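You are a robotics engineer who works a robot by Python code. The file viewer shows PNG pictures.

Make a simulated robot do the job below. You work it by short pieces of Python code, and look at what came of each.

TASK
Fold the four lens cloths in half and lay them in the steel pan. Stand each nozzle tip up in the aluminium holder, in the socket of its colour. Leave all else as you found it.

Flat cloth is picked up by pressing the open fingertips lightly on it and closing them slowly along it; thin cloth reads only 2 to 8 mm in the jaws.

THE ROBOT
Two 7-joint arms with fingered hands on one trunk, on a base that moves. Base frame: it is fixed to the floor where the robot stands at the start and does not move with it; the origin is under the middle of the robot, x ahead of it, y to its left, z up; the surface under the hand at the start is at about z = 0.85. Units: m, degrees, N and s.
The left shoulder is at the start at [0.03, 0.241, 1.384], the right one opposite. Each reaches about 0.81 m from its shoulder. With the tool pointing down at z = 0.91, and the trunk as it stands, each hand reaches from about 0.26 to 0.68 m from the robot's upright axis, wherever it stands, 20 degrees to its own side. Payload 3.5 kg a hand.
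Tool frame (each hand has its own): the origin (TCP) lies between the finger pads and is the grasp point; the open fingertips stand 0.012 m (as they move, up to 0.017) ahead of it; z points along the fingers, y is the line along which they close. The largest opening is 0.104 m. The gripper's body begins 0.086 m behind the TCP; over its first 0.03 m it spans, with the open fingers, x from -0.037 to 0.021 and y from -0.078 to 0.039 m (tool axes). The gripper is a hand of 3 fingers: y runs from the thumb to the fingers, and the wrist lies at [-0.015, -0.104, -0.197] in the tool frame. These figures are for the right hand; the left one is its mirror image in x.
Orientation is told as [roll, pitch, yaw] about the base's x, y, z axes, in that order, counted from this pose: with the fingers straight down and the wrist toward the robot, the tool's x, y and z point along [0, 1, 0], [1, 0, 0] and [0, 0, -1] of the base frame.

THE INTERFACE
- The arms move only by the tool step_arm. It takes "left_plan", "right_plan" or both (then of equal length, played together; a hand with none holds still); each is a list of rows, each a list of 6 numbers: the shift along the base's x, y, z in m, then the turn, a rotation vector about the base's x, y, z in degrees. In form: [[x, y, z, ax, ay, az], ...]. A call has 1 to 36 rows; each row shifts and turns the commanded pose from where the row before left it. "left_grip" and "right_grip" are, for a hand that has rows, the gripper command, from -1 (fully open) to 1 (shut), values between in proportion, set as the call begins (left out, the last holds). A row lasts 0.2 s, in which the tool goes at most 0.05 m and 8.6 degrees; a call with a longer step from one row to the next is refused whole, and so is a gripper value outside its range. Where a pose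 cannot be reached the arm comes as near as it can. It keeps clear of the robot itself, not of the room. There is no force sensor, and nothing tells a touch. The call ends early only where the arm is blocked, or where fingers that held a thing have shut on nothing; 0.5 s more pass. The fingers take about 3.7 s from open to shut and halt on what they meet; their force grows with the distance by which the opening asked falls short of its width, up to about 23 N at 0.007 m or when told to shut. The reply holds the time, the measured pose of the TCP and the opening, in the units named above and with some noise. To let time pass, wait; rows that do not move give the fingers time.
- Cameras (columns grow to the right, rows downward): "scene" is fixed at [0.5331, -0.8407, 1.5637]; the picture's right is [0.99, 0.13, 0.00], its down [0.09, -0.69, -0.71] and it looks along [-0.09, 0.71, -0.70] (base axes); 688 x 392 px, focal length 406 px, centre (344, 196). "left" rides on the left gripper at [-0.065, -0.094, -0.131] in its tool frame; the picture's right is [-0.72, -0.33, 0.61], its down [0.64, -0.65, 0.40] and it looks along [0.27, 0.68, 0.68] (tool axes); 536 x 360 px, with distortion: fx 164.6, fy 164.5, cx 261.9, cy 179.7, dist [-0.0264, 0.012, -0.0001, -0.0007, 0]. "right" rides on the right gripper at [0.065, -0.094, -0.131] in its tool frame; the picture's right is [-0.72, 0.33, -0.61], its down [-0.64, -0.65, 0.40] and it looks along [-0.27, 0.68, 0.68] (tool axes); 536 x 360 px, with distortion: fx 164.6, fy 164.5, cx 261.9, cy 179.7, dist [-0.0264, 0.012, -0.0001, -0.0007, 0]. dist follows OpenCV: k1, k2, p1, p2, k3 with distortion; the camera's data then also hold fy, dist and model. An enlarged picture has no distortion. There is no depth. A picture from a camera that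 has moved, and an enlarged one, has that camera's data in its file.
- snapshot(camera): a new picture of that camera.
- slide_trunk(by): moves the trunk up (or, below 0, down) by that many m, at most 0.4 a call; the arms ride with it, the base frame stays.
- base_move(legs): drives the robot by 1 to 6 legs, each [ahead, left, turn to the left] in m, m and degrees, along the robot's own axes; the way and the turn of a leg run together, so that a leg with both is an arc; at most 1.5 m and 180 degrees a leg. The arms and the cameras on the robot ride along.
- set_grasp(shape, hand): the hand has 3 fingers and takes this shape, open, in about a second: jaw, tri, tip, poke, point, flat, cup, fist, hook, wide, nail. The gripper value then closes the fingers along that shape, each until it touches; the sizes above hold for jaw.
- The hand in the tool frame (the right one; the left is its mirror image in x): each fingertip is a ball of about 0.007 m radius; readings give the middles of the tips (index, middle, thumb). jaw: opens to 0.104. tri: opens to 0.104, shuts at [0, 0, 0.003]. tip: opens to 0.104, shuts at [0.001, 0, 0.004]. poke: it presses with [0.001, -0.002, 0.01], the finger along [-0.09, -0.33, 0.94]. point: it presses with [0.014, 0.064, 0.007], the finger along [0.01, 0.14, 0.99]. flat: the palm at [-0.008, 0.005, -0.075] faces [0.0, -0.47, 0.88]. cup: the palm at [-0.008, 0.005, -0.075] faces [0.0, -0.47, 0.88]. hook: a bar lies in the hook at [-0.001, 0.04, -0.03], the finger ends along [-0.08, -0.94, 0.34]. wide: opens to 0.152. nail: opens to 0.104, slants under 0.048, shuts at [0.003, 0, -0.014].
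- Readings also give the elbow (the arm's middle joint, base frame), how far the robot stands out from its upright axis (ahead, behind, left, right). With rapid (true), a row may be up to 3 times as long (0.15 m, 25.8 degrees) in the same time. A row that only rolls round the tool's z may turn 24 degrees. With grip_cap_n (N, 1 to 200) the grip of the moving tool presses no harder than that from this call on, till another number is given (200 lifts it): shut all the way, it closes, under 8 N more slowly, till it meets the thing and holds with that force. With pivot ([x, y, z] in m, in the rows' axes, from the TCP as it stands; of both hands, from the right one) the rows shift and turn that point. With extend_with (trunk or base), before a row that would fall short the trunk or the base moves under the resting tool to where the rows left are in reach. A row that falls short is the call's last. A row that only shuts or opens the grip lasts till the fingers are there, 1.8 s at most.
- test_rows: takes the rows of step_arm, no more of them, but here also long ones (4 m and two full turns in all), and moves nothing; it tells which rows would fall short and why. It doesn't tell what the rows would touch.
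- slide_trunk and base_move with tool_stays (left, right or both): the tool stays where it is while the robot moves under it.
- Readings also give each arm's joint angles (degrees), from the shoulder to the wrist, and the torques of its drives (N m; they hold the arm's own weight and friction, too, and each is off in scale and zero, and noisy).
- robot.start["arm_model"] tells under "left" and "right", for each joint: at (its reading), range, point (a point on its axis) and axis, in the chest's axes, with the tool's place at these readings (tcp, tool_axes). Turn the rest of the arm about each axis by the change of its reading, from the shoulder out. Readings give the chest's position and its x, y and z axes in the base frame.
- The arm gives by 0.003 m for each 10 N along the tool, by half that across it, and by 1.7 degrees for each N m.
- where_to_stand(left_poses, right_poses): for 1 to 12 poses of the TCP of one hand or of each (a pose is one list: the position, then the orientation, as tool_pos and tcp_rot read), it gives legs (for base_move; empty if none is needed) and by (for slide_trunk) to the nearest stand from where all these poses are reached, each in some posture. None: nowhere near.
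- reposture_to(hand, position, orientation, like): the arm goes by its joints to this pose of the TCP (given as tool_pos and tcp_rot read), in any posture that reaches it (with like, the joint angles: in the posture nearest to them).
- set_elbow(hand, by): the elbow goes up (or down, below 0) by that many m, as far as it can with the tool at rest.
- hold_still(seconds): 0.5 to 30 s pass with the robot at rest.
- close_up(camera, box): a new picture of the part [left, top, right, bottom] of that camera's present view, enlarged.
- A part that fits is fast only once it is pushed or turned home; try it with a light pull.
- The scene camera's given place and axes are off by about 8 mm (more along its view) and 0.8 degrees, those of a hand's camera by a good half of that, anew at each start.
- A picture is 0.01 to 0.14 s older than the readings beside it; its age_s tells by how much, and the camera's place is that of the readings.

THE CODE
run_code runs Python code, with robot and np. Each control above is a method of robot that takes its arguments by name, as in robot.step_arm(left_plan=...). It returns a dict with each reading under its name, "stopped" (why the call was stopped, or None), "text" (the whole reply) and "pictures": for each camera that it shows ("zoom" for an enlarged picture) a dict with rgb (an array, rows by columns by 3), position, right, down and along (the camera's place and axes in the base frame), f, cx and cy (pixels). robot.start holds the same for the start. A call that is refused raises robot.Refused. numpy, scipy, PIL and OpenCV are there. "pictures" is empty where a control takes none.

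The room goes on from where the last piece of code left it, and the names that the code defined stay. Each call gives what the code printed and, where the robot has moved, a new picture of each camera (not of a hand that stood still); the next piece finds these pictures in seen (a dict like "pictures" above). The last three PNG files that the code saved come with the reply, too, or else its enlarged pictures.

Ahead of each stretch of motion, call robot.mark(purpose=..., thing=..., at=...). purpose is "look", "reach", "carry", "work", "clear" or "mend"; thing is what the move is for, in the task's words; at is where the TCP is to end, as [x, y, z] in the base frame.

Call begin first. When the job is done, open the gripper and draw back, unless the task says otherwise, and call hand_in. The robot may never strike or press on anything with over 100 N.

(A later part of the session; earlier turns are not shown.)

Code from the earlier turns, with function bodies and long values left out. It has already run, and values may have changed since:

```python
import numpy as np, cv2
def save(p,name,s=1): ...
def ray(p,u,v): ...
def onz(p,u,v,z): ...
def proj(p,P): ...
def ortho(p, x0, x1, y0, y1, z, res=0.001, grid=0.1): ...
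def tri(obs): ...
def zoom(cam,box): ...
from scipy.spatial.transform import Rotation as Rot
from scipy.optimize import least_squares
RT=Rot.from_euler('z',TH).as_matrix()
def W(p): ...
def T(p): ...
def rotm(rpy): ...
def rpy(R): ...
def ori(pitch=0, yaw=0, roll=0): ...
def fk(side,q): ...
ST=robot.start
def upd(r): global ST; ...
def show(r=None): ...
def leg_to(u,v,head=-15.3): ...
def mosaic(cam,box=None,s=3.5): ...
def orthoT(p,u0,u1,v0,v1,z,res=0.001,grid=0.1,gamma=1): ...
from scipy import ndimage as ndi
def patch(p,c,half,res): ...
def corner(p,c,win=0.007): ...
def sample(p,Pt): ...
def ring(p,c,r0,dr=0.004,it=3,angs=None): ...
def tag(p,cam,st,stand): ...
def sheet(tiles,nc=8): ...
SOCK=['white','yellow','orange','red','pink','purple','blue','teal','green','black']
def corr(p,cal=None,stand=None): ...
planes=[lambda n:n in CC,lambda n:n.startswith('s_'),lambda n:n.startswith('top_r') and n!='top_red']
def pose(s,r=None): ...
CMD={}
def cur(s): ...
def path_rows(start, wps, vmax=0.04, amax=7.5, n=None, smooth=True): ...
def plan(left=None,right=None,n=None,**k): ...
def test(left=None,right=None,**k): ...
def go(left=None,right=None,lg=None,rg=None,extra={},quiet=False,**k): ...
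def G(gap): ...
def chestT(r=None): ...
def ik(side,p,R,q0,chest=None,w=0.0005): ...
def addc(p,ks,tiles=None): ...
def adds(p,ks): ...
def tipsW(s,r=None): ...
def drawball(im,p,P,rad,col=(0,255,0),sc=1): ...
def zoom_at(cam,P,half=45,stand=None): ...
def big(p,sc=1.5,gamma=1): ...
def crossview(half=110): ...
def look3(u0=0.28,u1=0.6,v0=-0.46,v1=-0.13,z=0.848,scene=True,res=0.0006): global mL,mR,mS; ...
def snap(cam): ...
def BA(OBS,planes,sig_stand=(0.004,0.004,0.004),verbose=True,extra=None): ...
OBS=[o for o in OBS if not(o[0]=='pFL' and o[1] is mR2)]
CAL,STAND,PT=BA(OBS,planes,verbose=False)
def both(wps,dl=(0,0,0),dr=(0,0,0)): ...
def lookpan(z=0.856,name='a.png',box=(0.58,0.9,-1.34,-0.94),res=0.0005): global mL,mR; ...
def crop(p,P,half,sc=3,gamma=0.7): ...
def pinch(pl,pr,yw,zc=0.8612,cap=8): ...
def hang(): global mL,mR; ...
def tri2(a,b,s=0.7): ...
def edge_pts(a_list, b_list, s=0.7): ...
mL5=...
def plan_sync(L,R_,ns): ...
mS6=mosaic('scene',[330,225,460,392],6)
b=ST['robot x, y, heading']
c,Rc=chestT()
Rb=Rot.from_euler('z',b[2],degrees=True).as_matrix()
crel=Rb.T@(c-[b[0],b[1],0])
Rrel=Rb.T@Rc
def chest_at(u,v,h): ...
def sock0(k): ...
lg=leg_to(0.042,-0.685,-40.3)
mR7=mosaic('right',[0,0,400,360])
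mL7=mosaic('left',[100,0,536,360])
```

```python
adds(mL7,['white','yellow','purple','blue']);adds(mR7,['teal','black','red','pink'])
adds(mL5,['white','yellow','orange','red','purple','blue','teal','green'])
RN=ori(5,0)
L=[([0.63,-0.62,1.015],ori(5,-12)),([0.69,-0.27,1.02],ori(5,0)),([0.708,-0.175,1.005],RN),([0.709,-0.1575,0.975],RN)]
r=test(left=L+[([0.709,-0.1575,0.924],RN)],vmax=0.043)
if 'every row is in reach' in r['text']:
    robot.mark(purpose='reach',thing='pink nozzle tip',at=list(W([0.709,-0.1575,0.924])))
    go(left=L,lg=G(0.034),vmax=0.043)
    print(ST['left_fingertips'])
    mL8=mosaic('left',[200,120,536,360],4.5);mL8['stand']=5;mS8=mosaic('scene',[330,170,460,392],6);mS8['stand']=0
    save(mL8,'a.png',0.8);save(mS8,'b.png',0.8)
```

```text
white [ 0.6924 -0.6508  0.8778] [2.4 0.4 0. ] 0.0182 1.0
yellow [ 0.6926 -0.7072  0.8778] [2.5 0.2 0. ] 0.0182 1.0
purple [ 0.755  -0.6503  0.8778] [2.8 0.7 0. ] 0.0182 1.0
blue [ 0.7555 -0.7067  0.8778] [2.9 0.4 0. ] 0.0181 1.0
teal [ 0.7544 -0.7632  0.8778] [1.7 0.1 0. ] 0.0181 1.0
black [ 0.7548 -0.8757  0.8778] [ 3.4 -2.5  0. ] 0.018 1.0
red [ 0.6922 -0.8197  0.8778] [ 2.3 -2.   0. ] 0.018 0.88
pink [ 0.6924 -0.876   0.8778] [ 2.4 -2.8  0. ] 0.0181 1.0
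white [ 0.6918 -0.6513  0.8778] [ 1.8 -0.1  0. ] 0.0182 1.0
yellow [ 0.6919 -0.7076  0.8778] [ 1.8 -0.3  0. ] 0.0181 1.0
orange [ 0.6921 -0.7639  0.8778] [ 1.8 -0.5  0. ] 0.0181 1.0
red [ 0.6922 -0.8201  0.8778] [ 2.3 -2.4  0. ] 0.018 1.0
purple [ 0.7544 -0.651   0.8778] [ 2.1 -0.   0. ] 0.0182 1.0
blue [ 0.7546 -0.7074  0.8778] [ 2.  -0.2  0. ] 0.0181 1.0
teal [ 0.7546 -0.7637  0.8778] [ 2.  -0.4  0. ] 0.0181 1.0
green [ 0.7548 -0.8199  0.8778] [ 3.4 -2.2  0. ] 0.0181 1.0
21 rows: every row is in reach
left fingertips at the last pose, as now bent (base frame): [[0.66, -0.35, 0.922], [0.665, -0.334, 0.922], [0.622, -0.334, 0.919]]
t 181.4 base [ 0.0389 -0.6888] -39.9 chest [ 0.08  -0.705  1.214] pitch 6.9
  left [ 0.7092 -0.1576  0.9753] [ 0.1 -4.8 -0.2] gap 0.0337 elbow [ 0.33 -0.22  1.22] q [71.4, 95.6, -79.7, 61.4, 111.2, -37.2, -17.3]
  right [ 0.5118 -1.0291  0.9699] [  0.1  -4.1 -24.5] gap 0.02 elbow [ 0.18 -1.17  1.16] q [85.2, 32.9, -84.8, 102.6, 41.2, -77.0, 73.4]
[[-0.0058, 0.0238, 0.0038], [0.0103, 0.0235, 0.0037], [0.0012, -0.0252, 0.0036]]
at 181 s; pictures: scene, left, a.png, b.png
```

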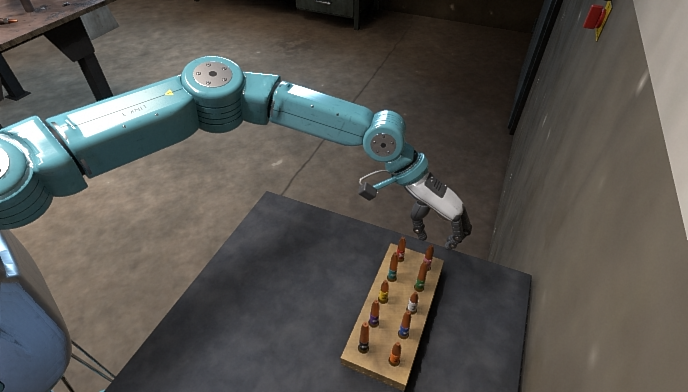

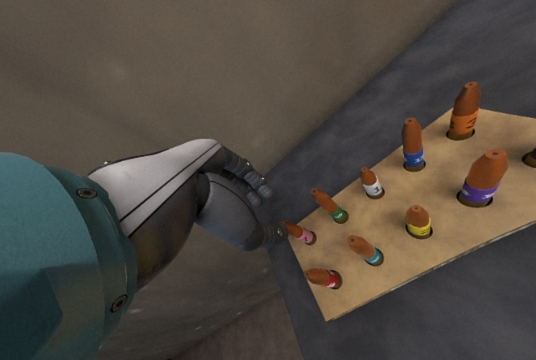

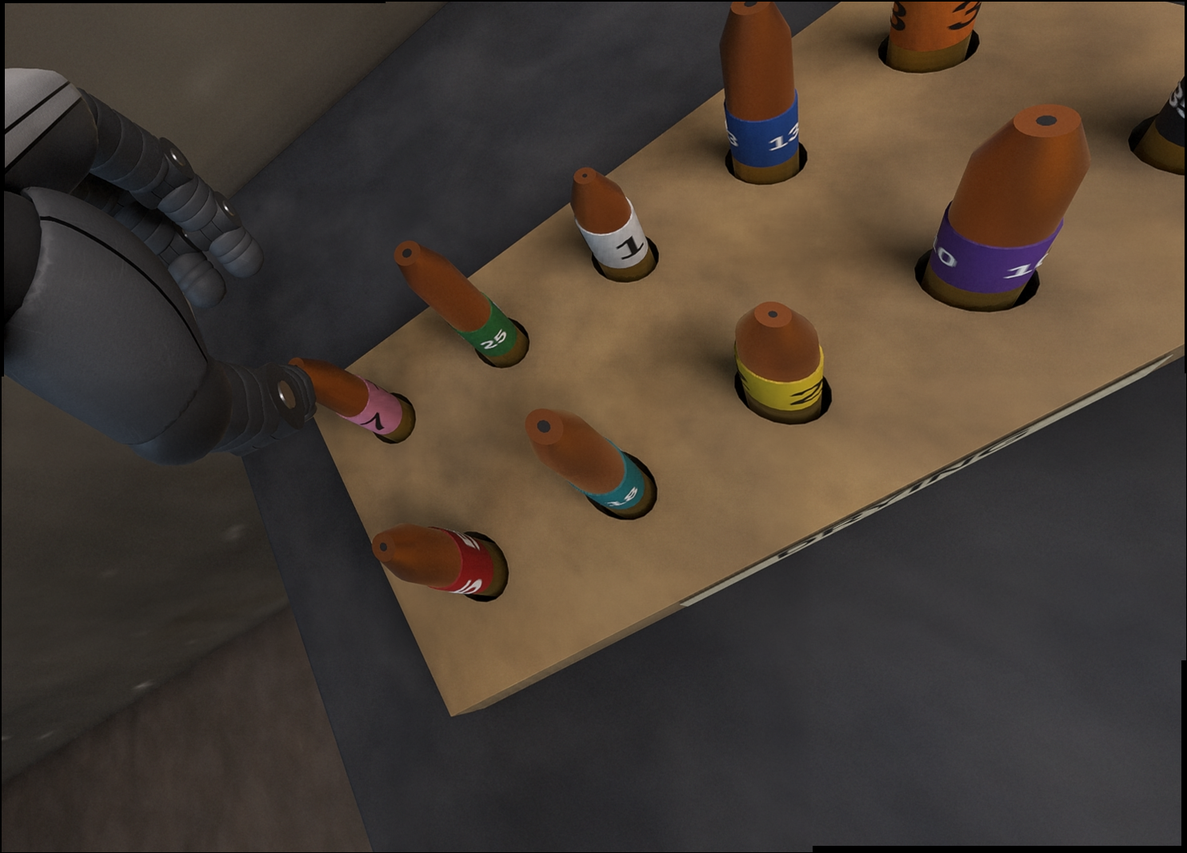

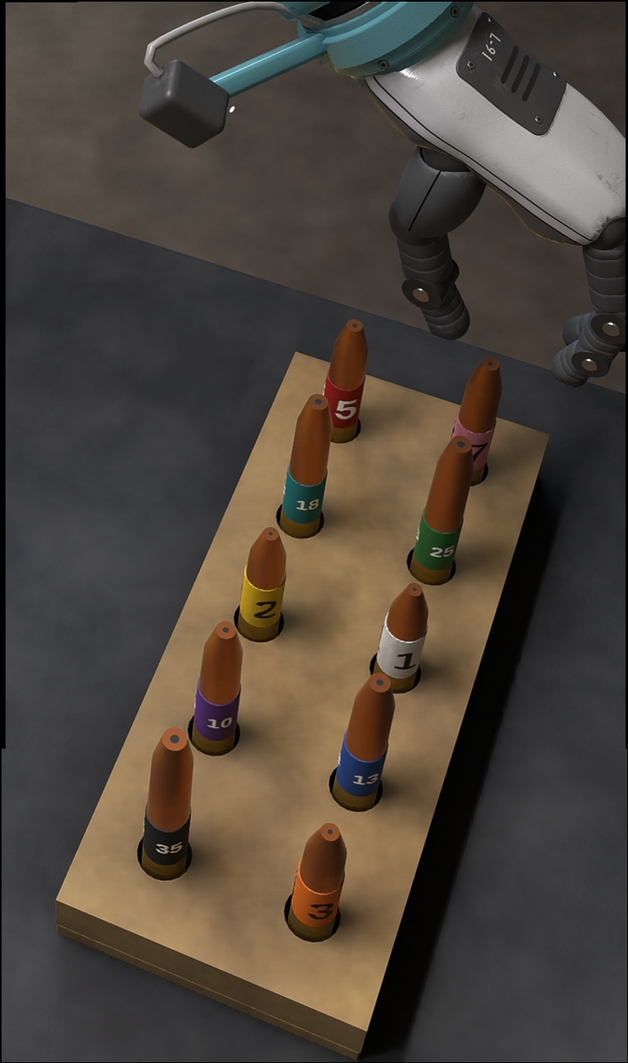

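```python
def darkspot(p,uv,r=7):
    x,y=int(round(uv[0])),int(round(uv[1]));im=p['rgb'][y-r:y+r+1,x-r:x+r+1].astype(float)
    red=im[...,0]-im[...,2];w=np.clip(np.percentile(red,70)*0.75-red,0,None)
    lab,n=ndi.label(w>0.25*w.max());k=lab[r,r] or lab.flat[np.argmax(ndi.gaussian_filter(w,1.5)*np.exp(-((np.indices(w.shape)-r)**2).sum(0)/30))]
    cy,cx=ndi.center_of_mass(w*(lab==k));return np.array([x-r+cx,y-r+cy])
for o in OBS:
    p=o[1]
    if not p.get('ren'):
        p['ren']=True
        if p['cam']=='scene': p['stand']=None
        elif p['stand']==0: p['stand']=9
        elif p['stand']==5: p['stand']=0
CURSTAND=0;mL8['stand']=0;mS8['stand']=None;mL8['ren']=mS8['ren']=True;mS6['stand']=None
DL={'red':(383,547),'green':(406,253),'teal':(543,426),'white':(585,176),'yellow':(772,314),'purple':(1046,121)}
DS={'red':(354,325),'pink':(490,364),'teal':(317,402),'green':(461,444),'yellow':(270,534),'white':(415,590),'purple':(225,629),'blue':(379,682),'black':(174,739),'orange':(330,831)}
for p,D in((mL8,DL),(mS8,DS)):
    for k,uv in D.items():
        a=(np.array(uv)+.5)/0.8-.5;b=darkspot(p,a,16 if (p is mL8 and k=='purple') else (10 if p is mL8 else 6));print(k,(b-a).round(1),end=' ');OBS.append(('top_'+k,p,b,0.5))
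for k,p,uv in(('top_rFL',mL8,(451,716)),('top_rFL',mS8,(295,352)),('top_rBL',mS8,(549,435)),('top_rFR',mS8,(56,900)),('top_rBR',mS8,(363,1031)),('pin1',mL8,(285,395)),('pin1',mS8,(421,295)),('pin2',mL8,(227,208)),('pin2',mS8,(590,365))):
    OBS.append((k,p,(np.array(uv)+.5)/0.8-.5,1.5))
STAND={0:np.zeros(3)}
CAL,STAND,PT=BA(OBS,planes)
tl=[]
for p in(mL8,mS8):
    c=crop(p,T(tipsW('left').mean(0)),190,2)
    for P in tipsW('left'): drawball(c['rgb'],c,P,0.007)
    tl.append(c['rgb'])
save(np.hstack(tl),'a.png')
```

```text
red [-0.  -0.2] green [ 0.7 -0.2] teal [0.6 0.3] white [-0.8 -0.9] yellow [ 0.6 -0.1] purple [ 0.2 -1. ] red [ 0.4 -0.1] pink [-0.  -0.8] teal [ 1.  -0.7] green [-0.5 -0.2] yellow [ 0.5 -1. ] white [-1.1 -1.2] purple [0.4 0.8] blue [0.4 0.1] black [ 0.3 -0.3] orange [-0.2  0.6] rms 0.38 [('top_rBR', 'scene', array([-1.8,  0.7])), ('top_rBR', 'scene', array([ 1.8, -0.4])), ('yFL', 'left', array([0.1, 1.3])), ('top_green', 'left', array([0.6, 1.3]))]
left [-4.  -2.2 -2.4] [-0.12  0.38 -0.15] +- [1.5 1.7 1.1] [0.07 0.04 0.05]
right [ 7.   2.1 -1.8] [0.15 0.06 0.17] +- [1.6 1.4 1.1] [0.07 0.06 0.06]
scene [7.4 1.8 3.5] [-0.49 -0.22 -0.6 ] +- [1.9 2.3 1.8] [0.15 0.11 0.08]
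stand 1 [-1.4  0.5] -0.0
stand 3 [-1.   0.1] 0.01
stand 9 [-2.4 -1.1] 0.08
bFL [ 0.5708 -0.4776  0.8511] [1.4 1.8 0.7]
bFR [ 0.5599 -0.7277  0.8512] [1.5 1.8 0.7]
bNL [ 0.3184 -0.4636  0.8512] [1.4 1.6 0.7]
bNR [ 0.3066 -0.7131  0.8512] [1.3 1.5 0.7]
pFL [ 0.5666 -0.7719  0.8512] [1.5 1.8 0.7]
pNL [ 0.3129 -0.7704  0.8512] [1.3 1.6 0.7]
pin1 [ 0.6762 -0.1688  0.9888] [1.5 2.  1.1]
pin2 [ 0.7434 -0.1751  0.9873] [1.6 2.1 1. ]
s_black [ 0.7553 -0.8776  0.8777] [1.7 2.  0.8]
s_blue [ 0.7541 -0.7089  0.8778] [1.5 2.  0.8]
s_green [ 0.7549 -0.8214  0.8778] [1.6 2.  0.8]
s_orange [ 0.6921 -0.7654  0.8777] [1.5 1.9 0.8]
s_pink [ 0.6929 -0.8779  0.8777] [1.6 1.9 0.8]
s_purple [ 0.7537 -0.6526  0.8779] [1.5 2.  0.8]
s_red [ 0.6924 -0.8217  0.8778] [1.6 1.9 0.8]
s_teal [ 0.7545 -0.7651  0.8778] [1.6 2.  0.8]
s_white [ 0.6913 -0.653   0.8778] [1.5 1.9 0.8]
s_yellow [ 0.6918 -0.7092  0.8778] [1.5 1.9 0.8]
top_black [ 0.6521 -0.3649  0.9637] [1.4 1.9 1. ]
top_blue [ 0.7077 -0.3126  0.9546] [1.5 2.  0.8]
top_green [ 0.707  -0.2089  0.9603] [1.5 2.  0.8]
top_orange [ 0.708  -0.3645  0.9425] [1.5 2.  0.9]
top_pink [ 0.7067 -0.157   0.9484] [1.5 2.1 0.9]
top_purple [ 0.6518 -0.3128  0.9513] [1.4 1.9 0.8]
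top_rBL [ 0.7358 -0.1259  0.8776] [1.6 2.1 0.9]
top_rBR [ 0.7372 -0.395   0.8777] [1.6 2.  0.9]
top_rFL [ 0.6213 -0.1265  0.8776] [1.4 2.  0.9]
top_rFR [ 0.6229 -0.3958  0.8776] [1.5 1.9 0.9]
top_red [ 0.6508 -0.1575  0.9455] [1.4 2.  0.8]
top_teal [ 0.6511 -0.2093  0.9575] [1.4 2.  0.8]
top_white [ 0.7073 -0.2607  0.9364] [1.5 2.  0.8]
top_yellow [ 0.6514 -0.261   0.9394] [1.4 1.9 0.8]
yFL [ 0.5605 -0.1688  0.8512] [1.5 1.9 0.7]
yFR [ 0.5665 -0.4186  0.8512] [1.4 1.9 0.7]
yNR [ 0.3138 -0.422   0.8512] [1.3 1.6 0.7]
at 181 s; pictures: a.png
```

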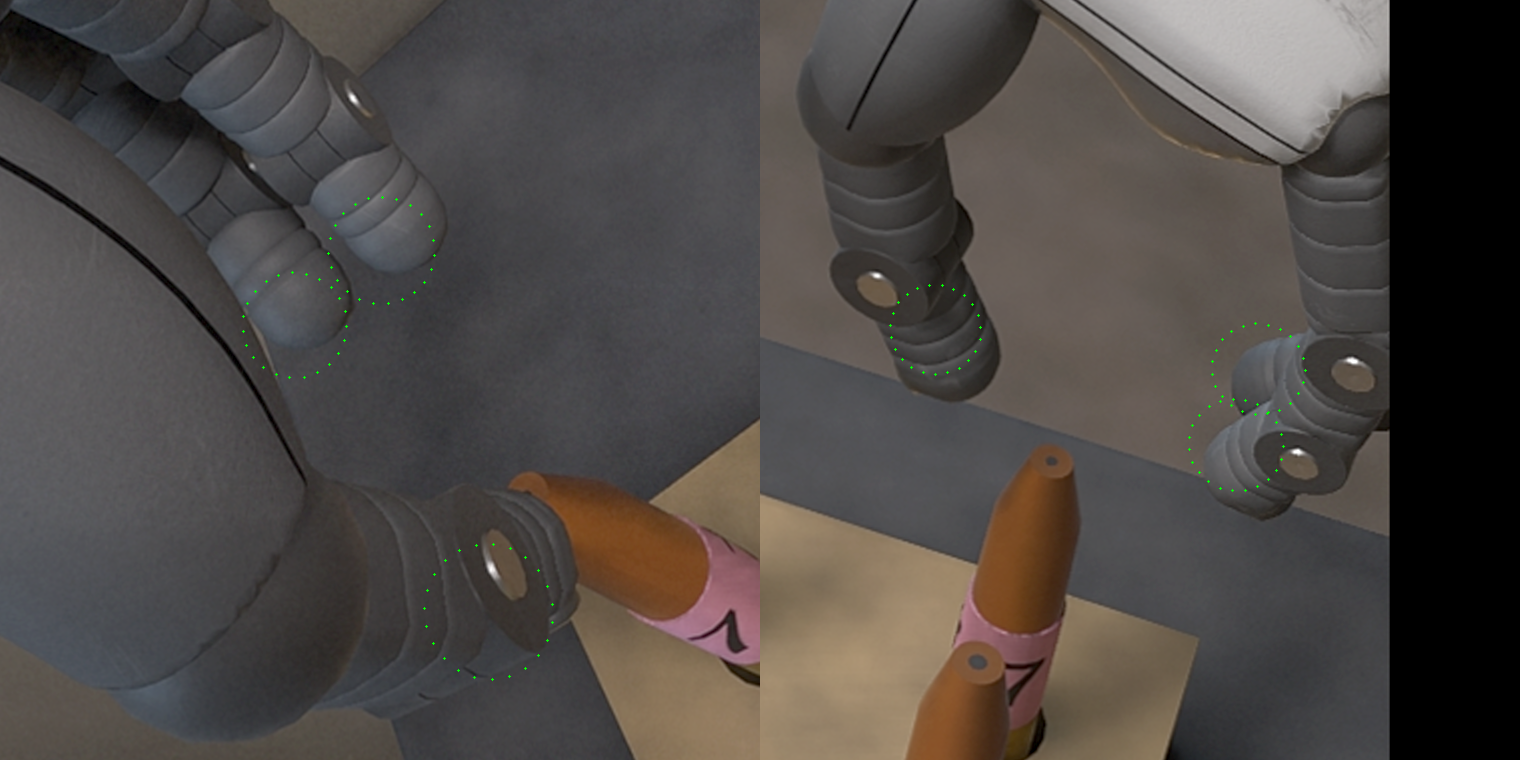

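```python
tw=tipsW('left');TIPOBS=[]
def uncrop(c,p,uv):
    q=corr(p);sc=c['f']/q['f'];return np.array([(uv[0]-c['cx'])/sc+q['cx'],(uv[1]-c['cy'])/sc+q['cy']])
cA=crop(mL8,T(tw.mean(0)),190,2);cB=crop(mS8,T(tw.mean(0)),190,2)
for c,p,i,uv in((cA,mL8,0,(393,220)),(cA,mL8,1,(299,296)),(cB,mS8,2,(190,350)),(cB,mS8,0,(492,472)),(cB,mS8,1,(516,378))):
    TIPOBS.append((p,tw[i],uncrop(c,p,uv),2.0))
def extra(cal,st,X): return np.concatenate([(proj(corr(p,cal,st),P)-uv)/s for p,P,uv,s in TIPOBS])
CAL,STAND,PT=BA(OBS,planes,extra=extra,verbose=False)
for k in PT:
    if k.startswith(('top','s_','yFR')): print(k,PT[k].round(4))
tl=[]
for p in(mL8,mS8):
    c=crop(p,T(tw.mean(0)),190,2)
    for P in tw: drawball(c['rgb'],c,P,0.007)
    tl.append(c['rgb'])
save(np.hstack(tl),'a.png')
```

```text
rms 0.4 [('top_rBR', 'scene', array([-1.8,  0.7])), ('top_rBR', 'scene', array([ 1.8, -0.4])), ('yFL', 'left', array([0. , 1.4])), ('top_green', 'left', array([0.7, 1.3]))]
left [-5.   1.3 -3.6] [-0.18  0.36 -0.17] +- [0.3 0.4 0.5] [0.06 0.04 0.03]
right [ 4.1  2.1 -4.2] [0.2  0.02 0.13] +- [0.7 0.6 0.5] [0.05 0.06 0.05]
scene [ 6.9 -0.1  7. ] [-0.45 -0.3  -0.64] +- [1.5 2.  0.9] [0.15 0.1  0.06]
stand 1 [-1.1 -0. ] 0.06
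stand 3 [ 0.1 -0.1] 0.06
stand 9 [-1.8 -1.1] 0.11
s_black [ 0.7536 -0.8737  0.8777]
s_blue [ 0.7522 -0.7051  0.8778]
s_green [ 0.7531 -0.8175  0.8778]
s_orange [ 0.6903 -0.7617  0.8777]
s_pink [ 0.6913 -0.8741  0.8777]
s_purple [ 0.7516 -0.6489  0.8779]
s_red [ 0.6907 -0.8179  0.8778]
s_teal [ 0.7527 -0.7613  0.8778]
s_white [ 0.6893 -0.6494  0.8779]
s_yellow [ 0.6898 -0.7056  0.8778]
top_black [ 0.6494 -0.362   0.9638]
top_blue [ 0.7049 -0.3097  0.9546]
top_green [ 0.704  -0.2061  0.9604]
top_orange [ 0.7052 -0.3615  0.9426]
top_pink [ 0.7035 -0.1542  0.9484]
top_purple [ 0.649  -0.3099  0.9513]
top_rBL [ 0.7325 -0.1231  0.8778]
top_rBR [ 0.7344 -0.3919  0.8778]
top_rFL [ 0.6183 -0.1239  0.8778]
top_rFR [ 0.6202 -0.3928  0.8778]
top_red [ 0.6477 -0.1549  0.9457]
top_teal [ 0.6481 -0.2066  0.9575]
top_white [ 0.7043 -0.2578  0.9364]
top_yellow [ 0.6486 -0.2582  0.9395]
yFR [ 0.564  -0.4155  0.8513]
at 181 s; pictures: a.png
```

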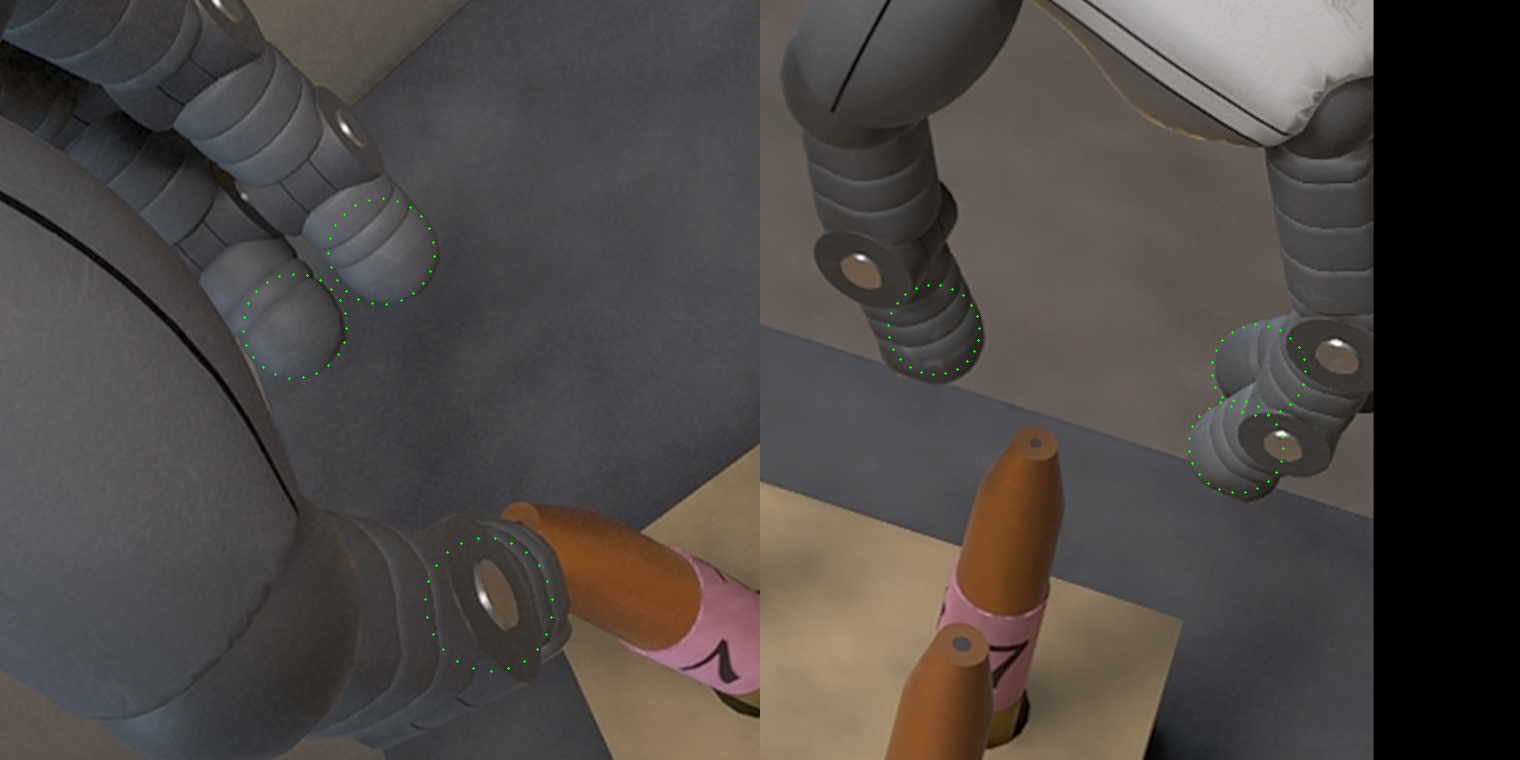

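```python
NT=np.array([0.0025,0.0007,0.0037])
def tcp_for(k,R=RN,drop=0.0277):
    return PT['top_'+k]-[0,0,drop]-RT.T@R@NT
def meas(s='left',n=4):
    ps=[];Rs=[]
    for i in range(n):
        r=robot.snapshot(camera='left');
        if s+'_tool_pos' not in r: return pose(s)
        ps.append(r[s+'_tool_pos']);Rs.append(rotm(r[s+'_tcp_rot']))
    return np.mean(ps,0),Rot.from_matrix(Rs).mean().as_matrix()
print([k for k in robot.snapshot(camera='left').keys()])
g=tcp_for('pink');print(g)
go(left=[(g+[0,0,0.032],RN),(g,RN)],vmax=0.016)
def both_views(P,hl=75,hs=42,sc=1.4,name='a.png',marks=[]):
    global vL,vS
    vL=zoom_at('left',W(P),hl);vS=zoom_at('scene',W(P),hs);vS['stand']=None;ims=[]
    for p in(vL,vS):
        im=big(p,sc,0.7)
        for f in marks: f(im,corr(p),sc)
        ims.append(im)
    h=min(i.shape[0] for i in ims);save(np.hstack([ims[0][:h],ims[1][:h,150:-150]]),name)
both_views(g-[0,0,0.005],hs=55)
```

```text
['stopped', 'text', 'taken', 'pictures']
[ 0.7025074  -0.15670108  0.92433384]
t 183.3 base [ 0.0389 -0.6888] -39.9 chest [ 0.08  -0.705  1.214] pitch 7.0
  left [ 0.7028 -0.1574  0.9244] [ 0.1 -4.8 -0.2] gap 0.0337 elbow [ 0.33 -0.22  1.21] q [67.8, 93.7, -87.3, 60.3, 122.3, -28.2, -24.0]
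  right [ 0.5118 -1.0289  0.9698] [  0.1  -4.1 -24.5] gap 0.02 elbow [ 0.18 -1.17  1.16] q [85.2, 32.9, -84.8, 102.6, 41.2, -77.0, 73.4]
at 183 s; pictures: scene, left, a.png
```

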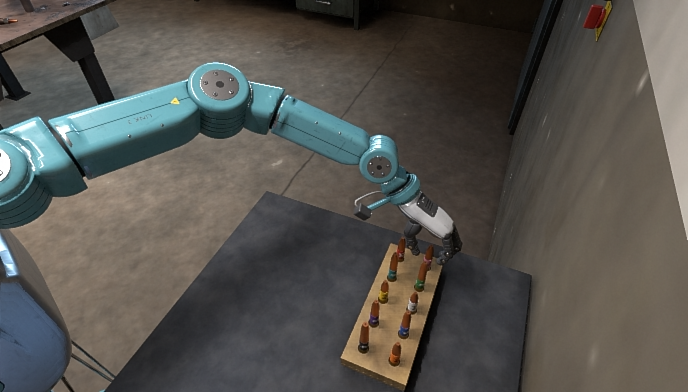

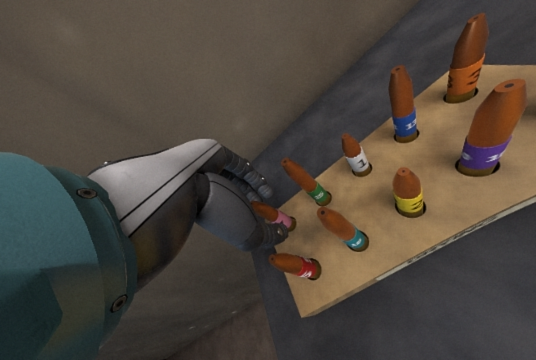

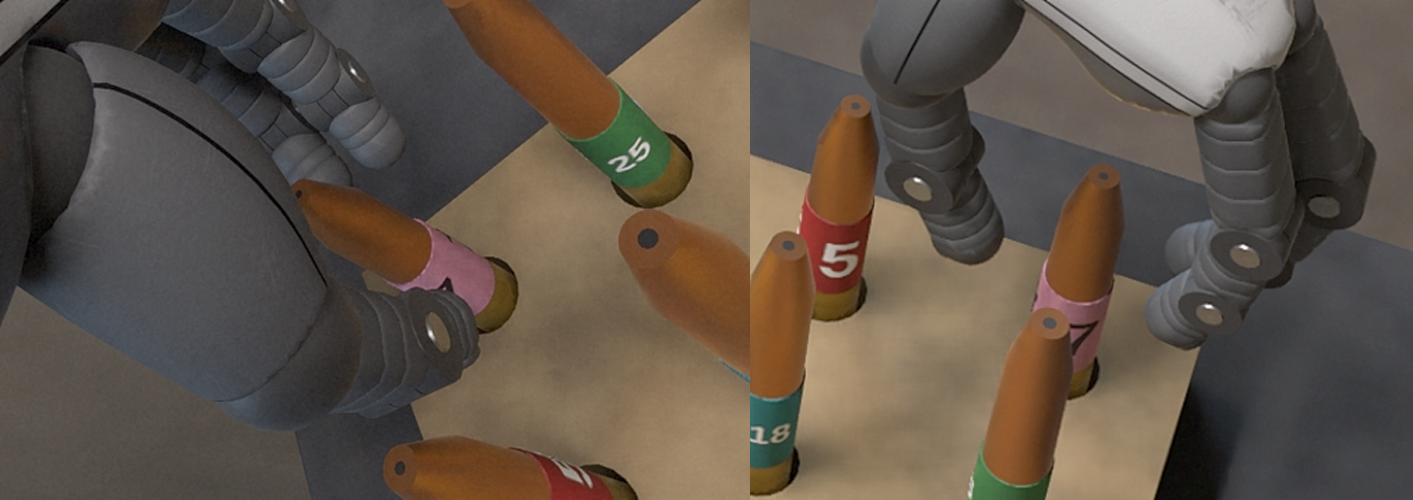

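```python
go(left=[(g+[0,0.0005,0],RN)],n=4,lg=1,extra=dict(grip_cap_n=12))
print(ST['left_fingertips']);Pg=pose('left')
def axis_marks(B,D,Lh,col=(0,255,0),r=0.008):
    def f(im,p,sc):
        a=np.cross(D,[1,0,0]);a/=np.linalg.norm(a);b=np.cross(D,a);an=np.linspace(0,2*np.pi,28)
        for h in Lh:
            for q in (proj(p,B+D*h+r*(np.outer(np.cos(an),a)+np.outer(np.sin(an),b)))+.5)*sc-.5:
                if abs(q).max()<5000: cv2.circle(im,(int(round(q[0])),int(round(q[1]))),1,col,-1)
    return f
top=PT['top_pink'];Bw=W([top[0],top[1],0.856])
both_views(g-[0,0,0.02],hs=55,marks=[axis_marks(Bw,np.array([0,0,1.]),[0.022,0.05,0.078])])
robot.mark(purpose='carry',thing='pink nozzle tip',at=list(W([0.690,-0.8765,0.925])))
go(left=[(g+[0,0.0005,0.045],RN)],vmax=0.014)
print(ST['left_fingertips'])
p1,R1=pose('left');B1=p1+R1@Pg[1].T@(Bw-Pg[0]);D1=R1@Pg[1].T@[0,0,1.]
both_views(T(B1)+[0,0,0.03],hs=55,marks=[axis_marks(B1,D1,[0,0.05,0.078])],name='b.png')
```

```text
t 185.4 base [ 0.0389 -0.6888] -39.9 chest [ 0.08  -0.705  1.214] pitch 7.0
  left [ 0.7029 -0.1575  0.9242] [ 0.1 -4.7 -0.2] gap 0.0063 elbow [ 0.33 -0.22  1.21] q [67.8, 93.7, -87.4, 60.3, 122.3, -28.1, -24.0]
  right [ 0.5118 -1.0289  0.9698] [  0.1  -4.1 -24.5] gap 0.02 elbow [ 0.18 -1.17  1.16] q [85.3, 32.9, -84.8, 102.6, 41.2, -77.0, 73.4]
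[[-0.0057, 0.0044, 0.0037], [0.0119, 0.0103, 0.0039], [-0.001, -0.0122, 0.0031]]
t 186.6 base [ 0.0389 -0.6888] -39.9 chest [ 0.08  -0.705  1.214] pitch 6.9
  left [ 0.7029 -0.1571  0.9697] [ 0.1 -4.7 -0.2] gap 0.0043 elbow [ 0.32 -0.22  1.22] q [69.5, 96.9, -80.0, 63.3, 112.5, -35.3, -17.3]
  right [ 0.5118 -1.0289  0.9698] [  0.1  -4.1 -24.5] gap 0.02 elbow [ 0.18 -1.17  1.16] q [85.2, 32.9, -84.8, 102.6, 41.2, -77.0, 73.4]
[[-0.006, 0.001, 0.0027], [0.0123, 0.0095, 0.0038], [-0.0014, -0.0104, 0.0014]]
at 187 s; pictures: scene, left, a.png, b.png
```

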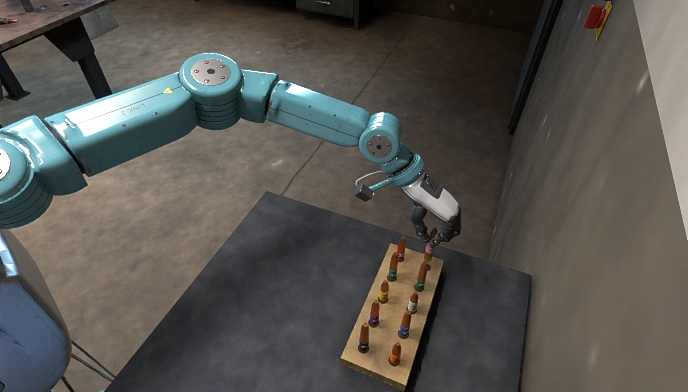

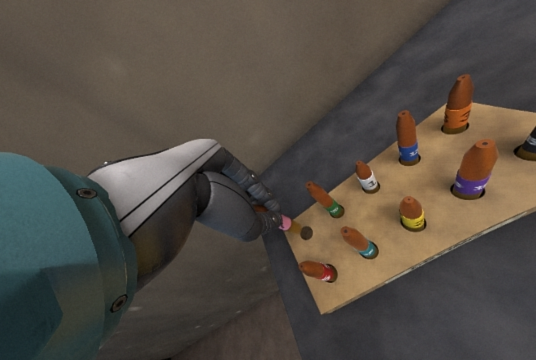

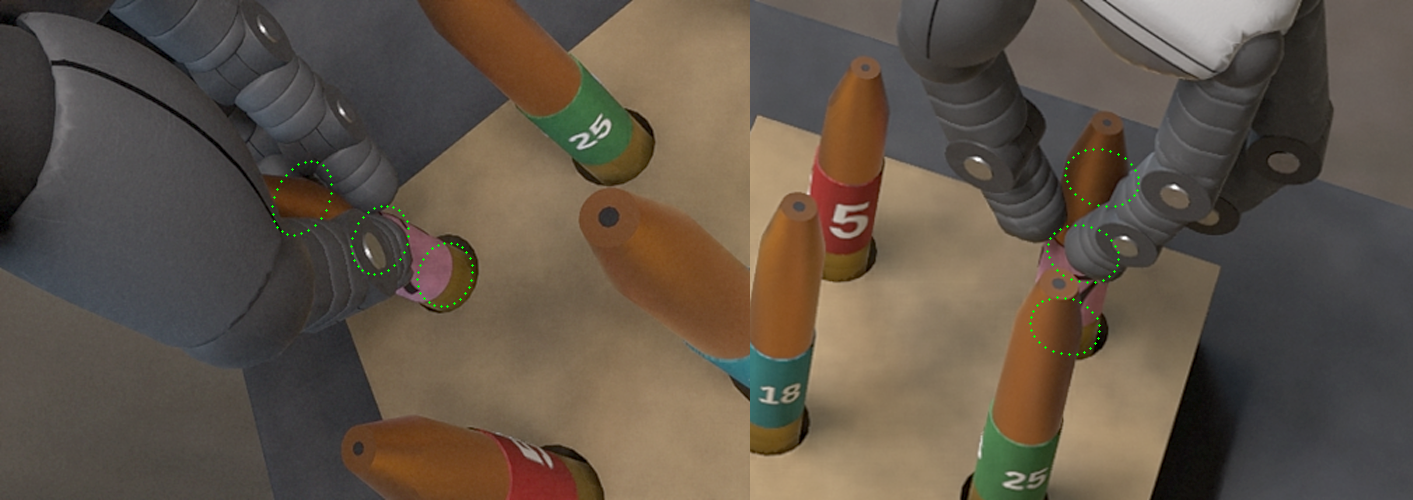

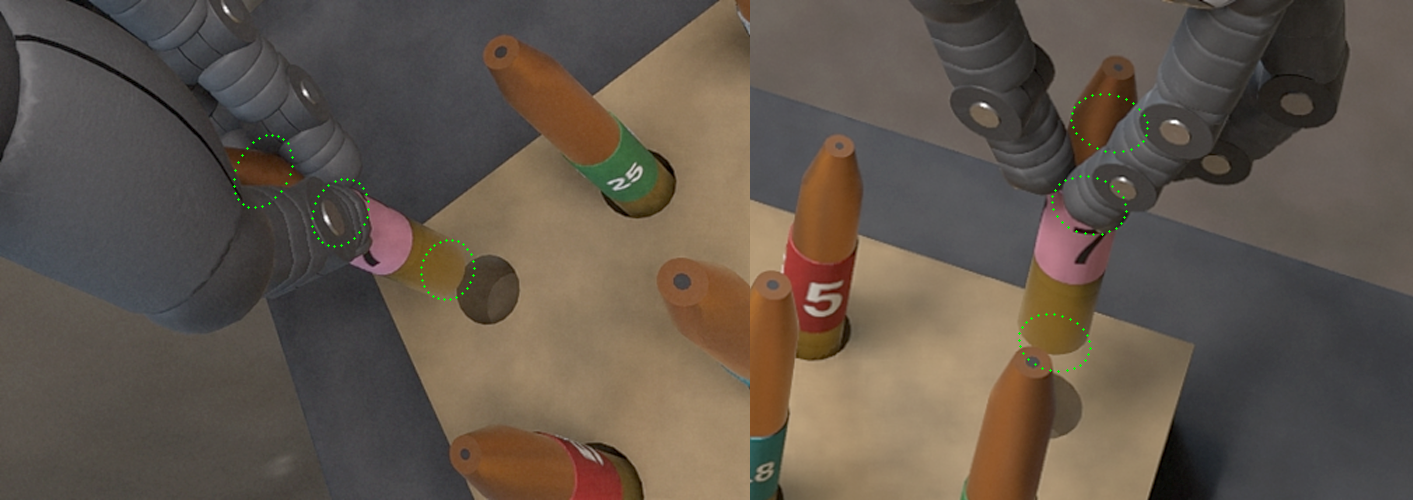

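```python
def lab(p):
    if 'lab' not in p: p['lab']=cv2.GaussianBlur(cv2.cvtColor(p['rgb'].astype(np.float32)/255,cv2.COLOR_RGB2Lab)*np.array([0.7,1,1],np.float32),(0,0),0.9)
    return p['lab']
def noz_model(q,B,D,hb,hmax,r=0.008):
    # points and outward (3D) directions of the visible edges
    c=q['position']-B;e1=c-D*(c@D);dist=np.linalg.norm(e1);e1/=dist;e2=np.cross(D,e1);al=np.arccos(r/dist)
    P=[];N=[];K=[]
    for sg in(1,-1):
        n=np.cos(al)*e1+sg*np.sin(al)*e2
        for h in np.linspace(0.002,hmax,22): P.append(B+D*h+(r+(0.0002 if h>hb else 0))*n);N.append(n);K.append(0)
    for h,rr,kk in((0,r,1),(hb,r+0.0002,2)):
        for a in np.linspace(-al*0.9,al*0.9,20):
            n=np.cos(a)*e1+np.sin(a)*e2;t=-np.sin(a)*e1+np.cos(a)*e2;X=B+D*h+rr*n
            m=np.cross(t,X-q['position']);m/=np.linalg.norm(m);P.append(X);N.append(m);K.append(kk)
    return np.array(P),np.array(N),np.array(K)
def search(p,q,P,N,rng):
    s=np.arange(-rng,rng+1e-9,0.00008);uv=proj(q,P[:,None]+s[None,:,None]*N[:,None]);L=lab(p)
    v=np.stack([ndi.map_coordinates(L[...,k],[uv[...,1],uv[...,0]],order=1,mode='nearest') for k in range(3)],-1)
    gm=np.linalg.norm(ndi.gaussian_filter1d(v,2.0,axis=1,order=1),axis=2);sc=np.sqrt(gm)*np.exp(-(s/rng)**2*0.5)
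    k=sc.argmax(1);ok=(k>1)&(k<len(s)-2)&(gm[np.arange(len(P)),k]>0.12)
    k2=np.array([max(0,kk-3)+gm[i,max(0,kk-3):kk+4].argmax() for i,kk in enumerate(k)])
    return uv[np.arange(len(P)),k2],ok
def fit_noz(pics,B0,D0,hb,hmax=0.04,fit_hb=False,sig=(0.004,0.004,0.004),sigt=0.1,top=None,rngs=(0.003,0.002,0.0012,0.0008)):
    a=np.cross(D0,[1,0,0]);a/=np.linalg.norm(a);b=np.cross(D0,a);qs=[corr(p) for p in pics];x=np.zeros(6)
    def un(x): D=D0+x[3]*a+x[4]*b;return B0+x[:3],D/np.linalg.norm(D),hb+x[5]
    for rng in rngs:
        tg=[]
        for p,q in zip(pics,qs):
            P,N,K=noz_model(q,*un(x),hmax);uv,ok=search(p,q,P,N,rng)
            t=proj(q,P+N*0.001)-proj(q,P);sc=np.linalg.norm(t,axis=1);tg.append((uv,ok,t/sc[:,None]**2))
        def f(x):
            r=[(((proj(q,noz_model(q,*un(x),hmax)[0])-uv)*t).sum(1)*ok/0.15) for q,(uv,ok,t) in zip(qs,tg)]
            if top: B,D,_=un(x);r.append((proj(corr(top[0]),B+D*top[2])-top[1])/0.5)
            return np.concatenate(r)
        def g_(x):
            r=f(x);r=np.sign(r)*np.sqrt(4*np.log1p(r*r/4))
            return np.concatenate([r,x[:3]/np.array(sig),x[3:5]/sigt,[x[5]/(0.005 if fit_hb else 1e-5)]])
        x=least_squares(g_,x,x_scale=[1e-3]*3+[0.02]*2+[1e-3]).x
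    r=f(x);n=sum(len(t[1]) for t in tg);ok=np.concatenate([t[1] for t in tg])
    return (*un(x),float(np.mean((np.abs(r[:n])<2)&ok)))
def model_marks(B,D,hb,hmax=0.04,col=(0,255,0)):
    def f(im,q,sc):
        for u in (proj(q,noz_model(q,B,D,hb,hmax)[0])+.5)*sc-.5: cv2.circle(im,(int(round(u[0])),int(round(u[1]))),1,col,-1)
    return f
def showfit(pics,marks,name='a.png',sc=1.4):
    ims=[]
    for p in pics:
        im=big(p,sc,0.7)
        for m in marks: m(im,corr(p),sc)
        ims.append(im if p['cam']!='scene' else im[:,200:-200])
    h=min(i.shape[0] for i in ims);save(np.hstack([i[:h] for i in ims]),name)
B,D,hb,ql=fit_noz([vL,vS],B1+[0,0,0.003],D1,0.028,0.036,fit_hb=True)
p1,R1=pose('left');print('B',T(B).round(4),'tilt',np.degrees(T(D)[:2]).round(1),'hb',round(hb,4),ql,'tool',(R1.T@(B-p1)).round(4))
Dt=R1.T@D;Bt=R1.T@(B-p1);print('at tips',(Bt+Dt*(0.003-Bt[2])/Dt[2]).round(4))
showfit([vL,vS],[model_marks(B,D,hb,0.036)])
```

```text
B [ 0.7024 -0.1541  0.9077] tilt [-0.2  2.4] hb 0.0248 0.875 tool [ 0.0028 -0.0056  0.0618]
at tips [ 0.0054 -0.0009  0.003 ]
at 187 s; pictures: a.png
```

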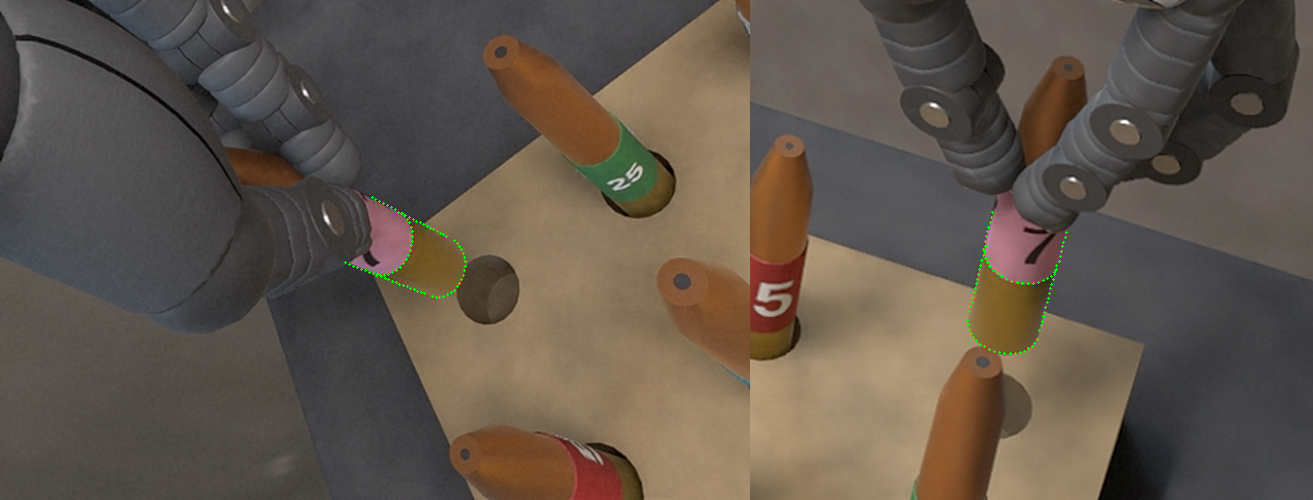

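```python
HB=0.025
def place_pose(k,Bt,Dt,h,yaw=0):
    R=ori(5,yaw);D=R@Dt;ax=np.cross(D,[0,0,1.]);R=Rot.from_rotvec(ax).as_matrix()@R
    return PT['s_'+k]+[0,0,h]-RT.T@(R@Bt),R
def look_sock(k,Bt,Dt,name='a.png',rngs=(0.003,0.002,0.0012,0.0008)):
    global vL
    p1,R1=pose('left');B0=p1+R1@Bt;D0=R1@Dt
    vL=zoom_at('left',B0+[0,0,0.004],48)
    B,D,_,ql=fit_noz([vL],B0,D0,HB,0.034,sig=(0.003,0.003,0.0004),sigt=0.03,rngs=rngs)
    q=corr(vL);d=T(q['position'])-PT['s_'+k];az=np.degrees(np.arctan2(d[1],d[0]))
    uv,c,r,qq=ring(q,PT['s_'+k],0.0181,0.003,angs=az+np.arange(-110,111,4))
    def rm(im,q,sc):
        an=np.linspace(0,2*np.pi,60)
        for rr in(r,0.0092):
            for u in (proj(q,(c+rr*np.stack([np.cos(an),np.sin(an),0*an],1))@RT.T)+.5)*sc-.5: cv2.circle(im,(int(round(u[0])),int(round(u[1]))),1,(255,0,255),-1)
    showfit([vL],[model_marks(B,D,HB,0.034),rm],name)
    print(k,'B',T(B).round(4),'moved',(T(B-B0)*1000).round(1),'tilt',np.degrees(T(D)[:2]).round(1),'q',round(ql,2),'| socket',c.round(4),((c-PT['s_'+k])*1000).round(1),round(r,4),round(qq,2),'| err mm',((c-T(B))*1000).round(1))
    return T(B),T(D),c,ql,qq
pp,Rp=place_pose('pink',Bt,Dt,0.006,-8)
L=[(g+[0,0.0005,0.105],RN),([0.70,-0.22,1.042],RN),([0.692,-0.45,1.04],ori(5,-2)),([0.69,-0.78,0.99],Rp),(pp+[0,0.01,0.018],Rp),(pp,Rp)]
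r=test(left=L,vmax=0.04)
if 'every row is in reach' in r['text']:
    go(left=L,vmax=0.04);print(ST['left_fingertips'])
    Bn,Dn,cs,ql,qq=look_sock('pink',Bt,Dt)
```

```text
24 rows: every row is in reach
left fingertips at the last pose, as now bent (base frame): [[0.433, -1.037, 0.942], [0.449, -1.024, 0.943], [0.424, -1.028, 0.943]]
t 191.9 base [ 0.0389 -0.6888] -39.9 chest [ 0.08  -0.705  1.214] pitch 6.9
  left [ 0.6912 -0.8808  0.946 ] [ 2.5 -4.5 -8. ] gap 0.004 elbow [ 0.47 -0.6   1.13] q [80.3, 9.3, -75.0, 61.6, 30.4, -78.5, 68.9]
  right [ 0.5119 -1.0289  0.9699] [  0.1  -4.1 -24.5] gap 0.02 elbow [ 0.18 -1.17  1.16] q [85.3, 32.9, -84.8, 102.6, 41.2, -77.1, 73.4]
[[-0.006, 0.001, 0.0027], [0.0113, 0.0109, 0.0041], [-0.0013, -0.0102, 0.0017]]
pink B [ 0.6919 -0.874   0.8829] moved [ 0.6  1.2 -1.3] tilt [ 1.1 -0.6] q 0.93 | socket [ 0.6905 -0.874   0.8777] [-0.8  0.1  0. ] 0.018 1.0 | err mm [-1.4  0.  -5.2]
at 192 s; pictures: scene, left, a.png
```

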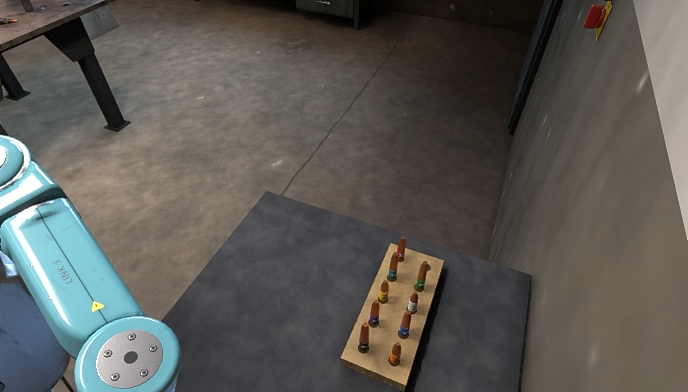

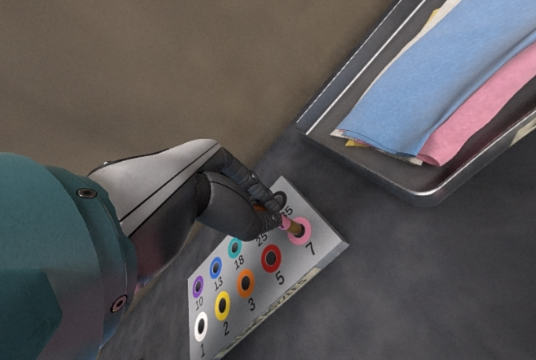

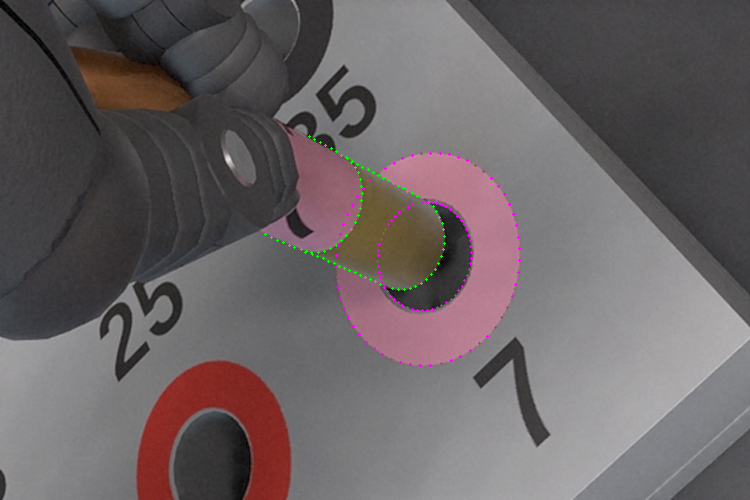

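```python
c0=T(CMD['left'][0]);tq0=ST['left_joint torques'];z0=T(pose('left')[0])[2]
tgt=c0+[-0.001,0.0003,0]
go(left=[(tgt-[0,0,0.003],Rp),(tgt-[0,0,0.013],Rp)],n=3)
print(tq0,ST['left_joint torques'],ST['left_fingertips'],'dz',round(T(pose('left')[0])[2]-z0,4))
vL=zoom_at('left',W(cs+[0,0,0.01]),48);save(big(vL,1.4,0.7),'a.png')
```

```text
t 192.8 base [ 0.0389 -0.6888] -39.9 chest [ 0.08  -0.705  1.214] pitch 7.0
  left [ 0.6899 -0.8801  0.9322] [ 2.5 -4.6 -8. ] gap 0.002 elbow [ 0.47 -0.6   1.12] q [79.0, 9.2, -75.4, 61.4, 29.4, -77.3, 69.6]
  right [ 0.5119 -1.029   0.9697] [  0.1  -4.1 -24.5] gap 0.02 elbow [ 0.18 -1.17  1.16] q [85.2, 32.9, -84.8, 102.6, 41.2, -77.0, 73.4]
[16.09, -1.25, 5.03, 2.18, -0.7, 0.32, -0.08] [16.47, -1.88, 6.02, 2.62, -0.69, 0.28, -0.02] [[-0.006, 0.001, 0.0027], [0.0102, 0.0113, 0.0045], [-0.0002, -0.0103, 0.0033]] dz -0.0138
at 193 s; pictures: scene, left, a.png
```

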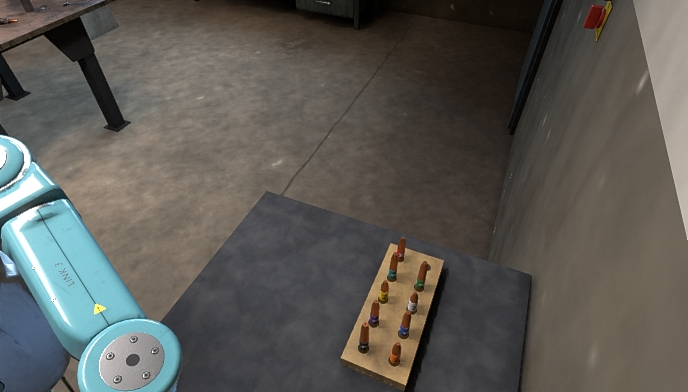

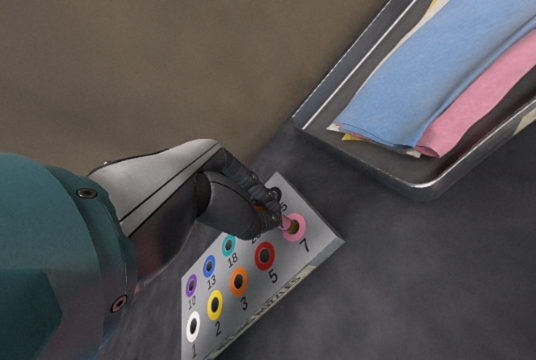

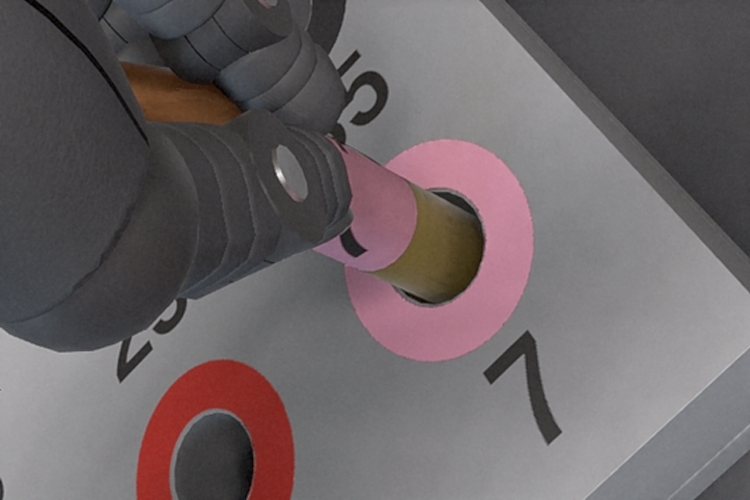

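```python
go(left=[(tgt-[0,0,0.0255],Rp)],n=3)
print(ST['left_joint torques'],ST['left_fingertips'],'dz',round(T(pose('left')[0])[2]-z0,4))
def band_fit(k,B0,D0,name='a.png'):
    # a seated tip: only the band's lower edge and the sides show
    global vL
    vL=zoom_at('left',B0+D0*0.028,48);q=corr(vL);best=None
    P,N,K=noz_model(q,B0,D0,HB,0.04);uv,ok=search(vL,q,P[K==2],N[K==2],0.003)
    def f(x): return ((proj(q,noz_model(q,B0+D0*x[0],D0,HB,0.04)[0][K==2])-uv)*ok[:,None]).ravel()
    s=least_squares(f,[0.],loss='cauchy',x_scale=1e-3);B=B0+D0*s.x[0]
    showfit([vL],[model_marks(B,D0,HB,0.04)],name);return T(B)
print(band_fit('pink',W([cs[0],cs[1],0.859]),np.array([0,0,1.])))
```

```text
t 193.8 base [ 0.0389 -0.6888] -39.9 chest [ 0.08  -0.705  1.214] pitch 6.9
  left [ 0.6901 -0.8814  0.9244] [ 2.4 -4.8 -8. ] gap 0.002 elbow [ 0.47 -0.6   1.12] q [78.2, 8.7, -75.5, 60.3, 28.6, -76.1, 69.9]
  right [ 0.5114 -1.0288  0.9701] [  0.1  -4.1 -24.5] gap 0.02 elbow [ 0.18 -1.17  1.16] q [85.2, 32.9, -84.8, 102.6, 41.2, -77.0, 73.4]
[12.8, -1.39, 3.91, 1.32, 0.12, 0.01, -0.15] [[-0.006, 0.001, 0.0027], [0.0102, 0.0113, 0.0045], [-0.0002, -0.0103, 0.0033]] dz -0.0216
[ 0.69049291 -0.8739904   0.86182835]
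at 194 s; pictures: scene, left, a.png
```

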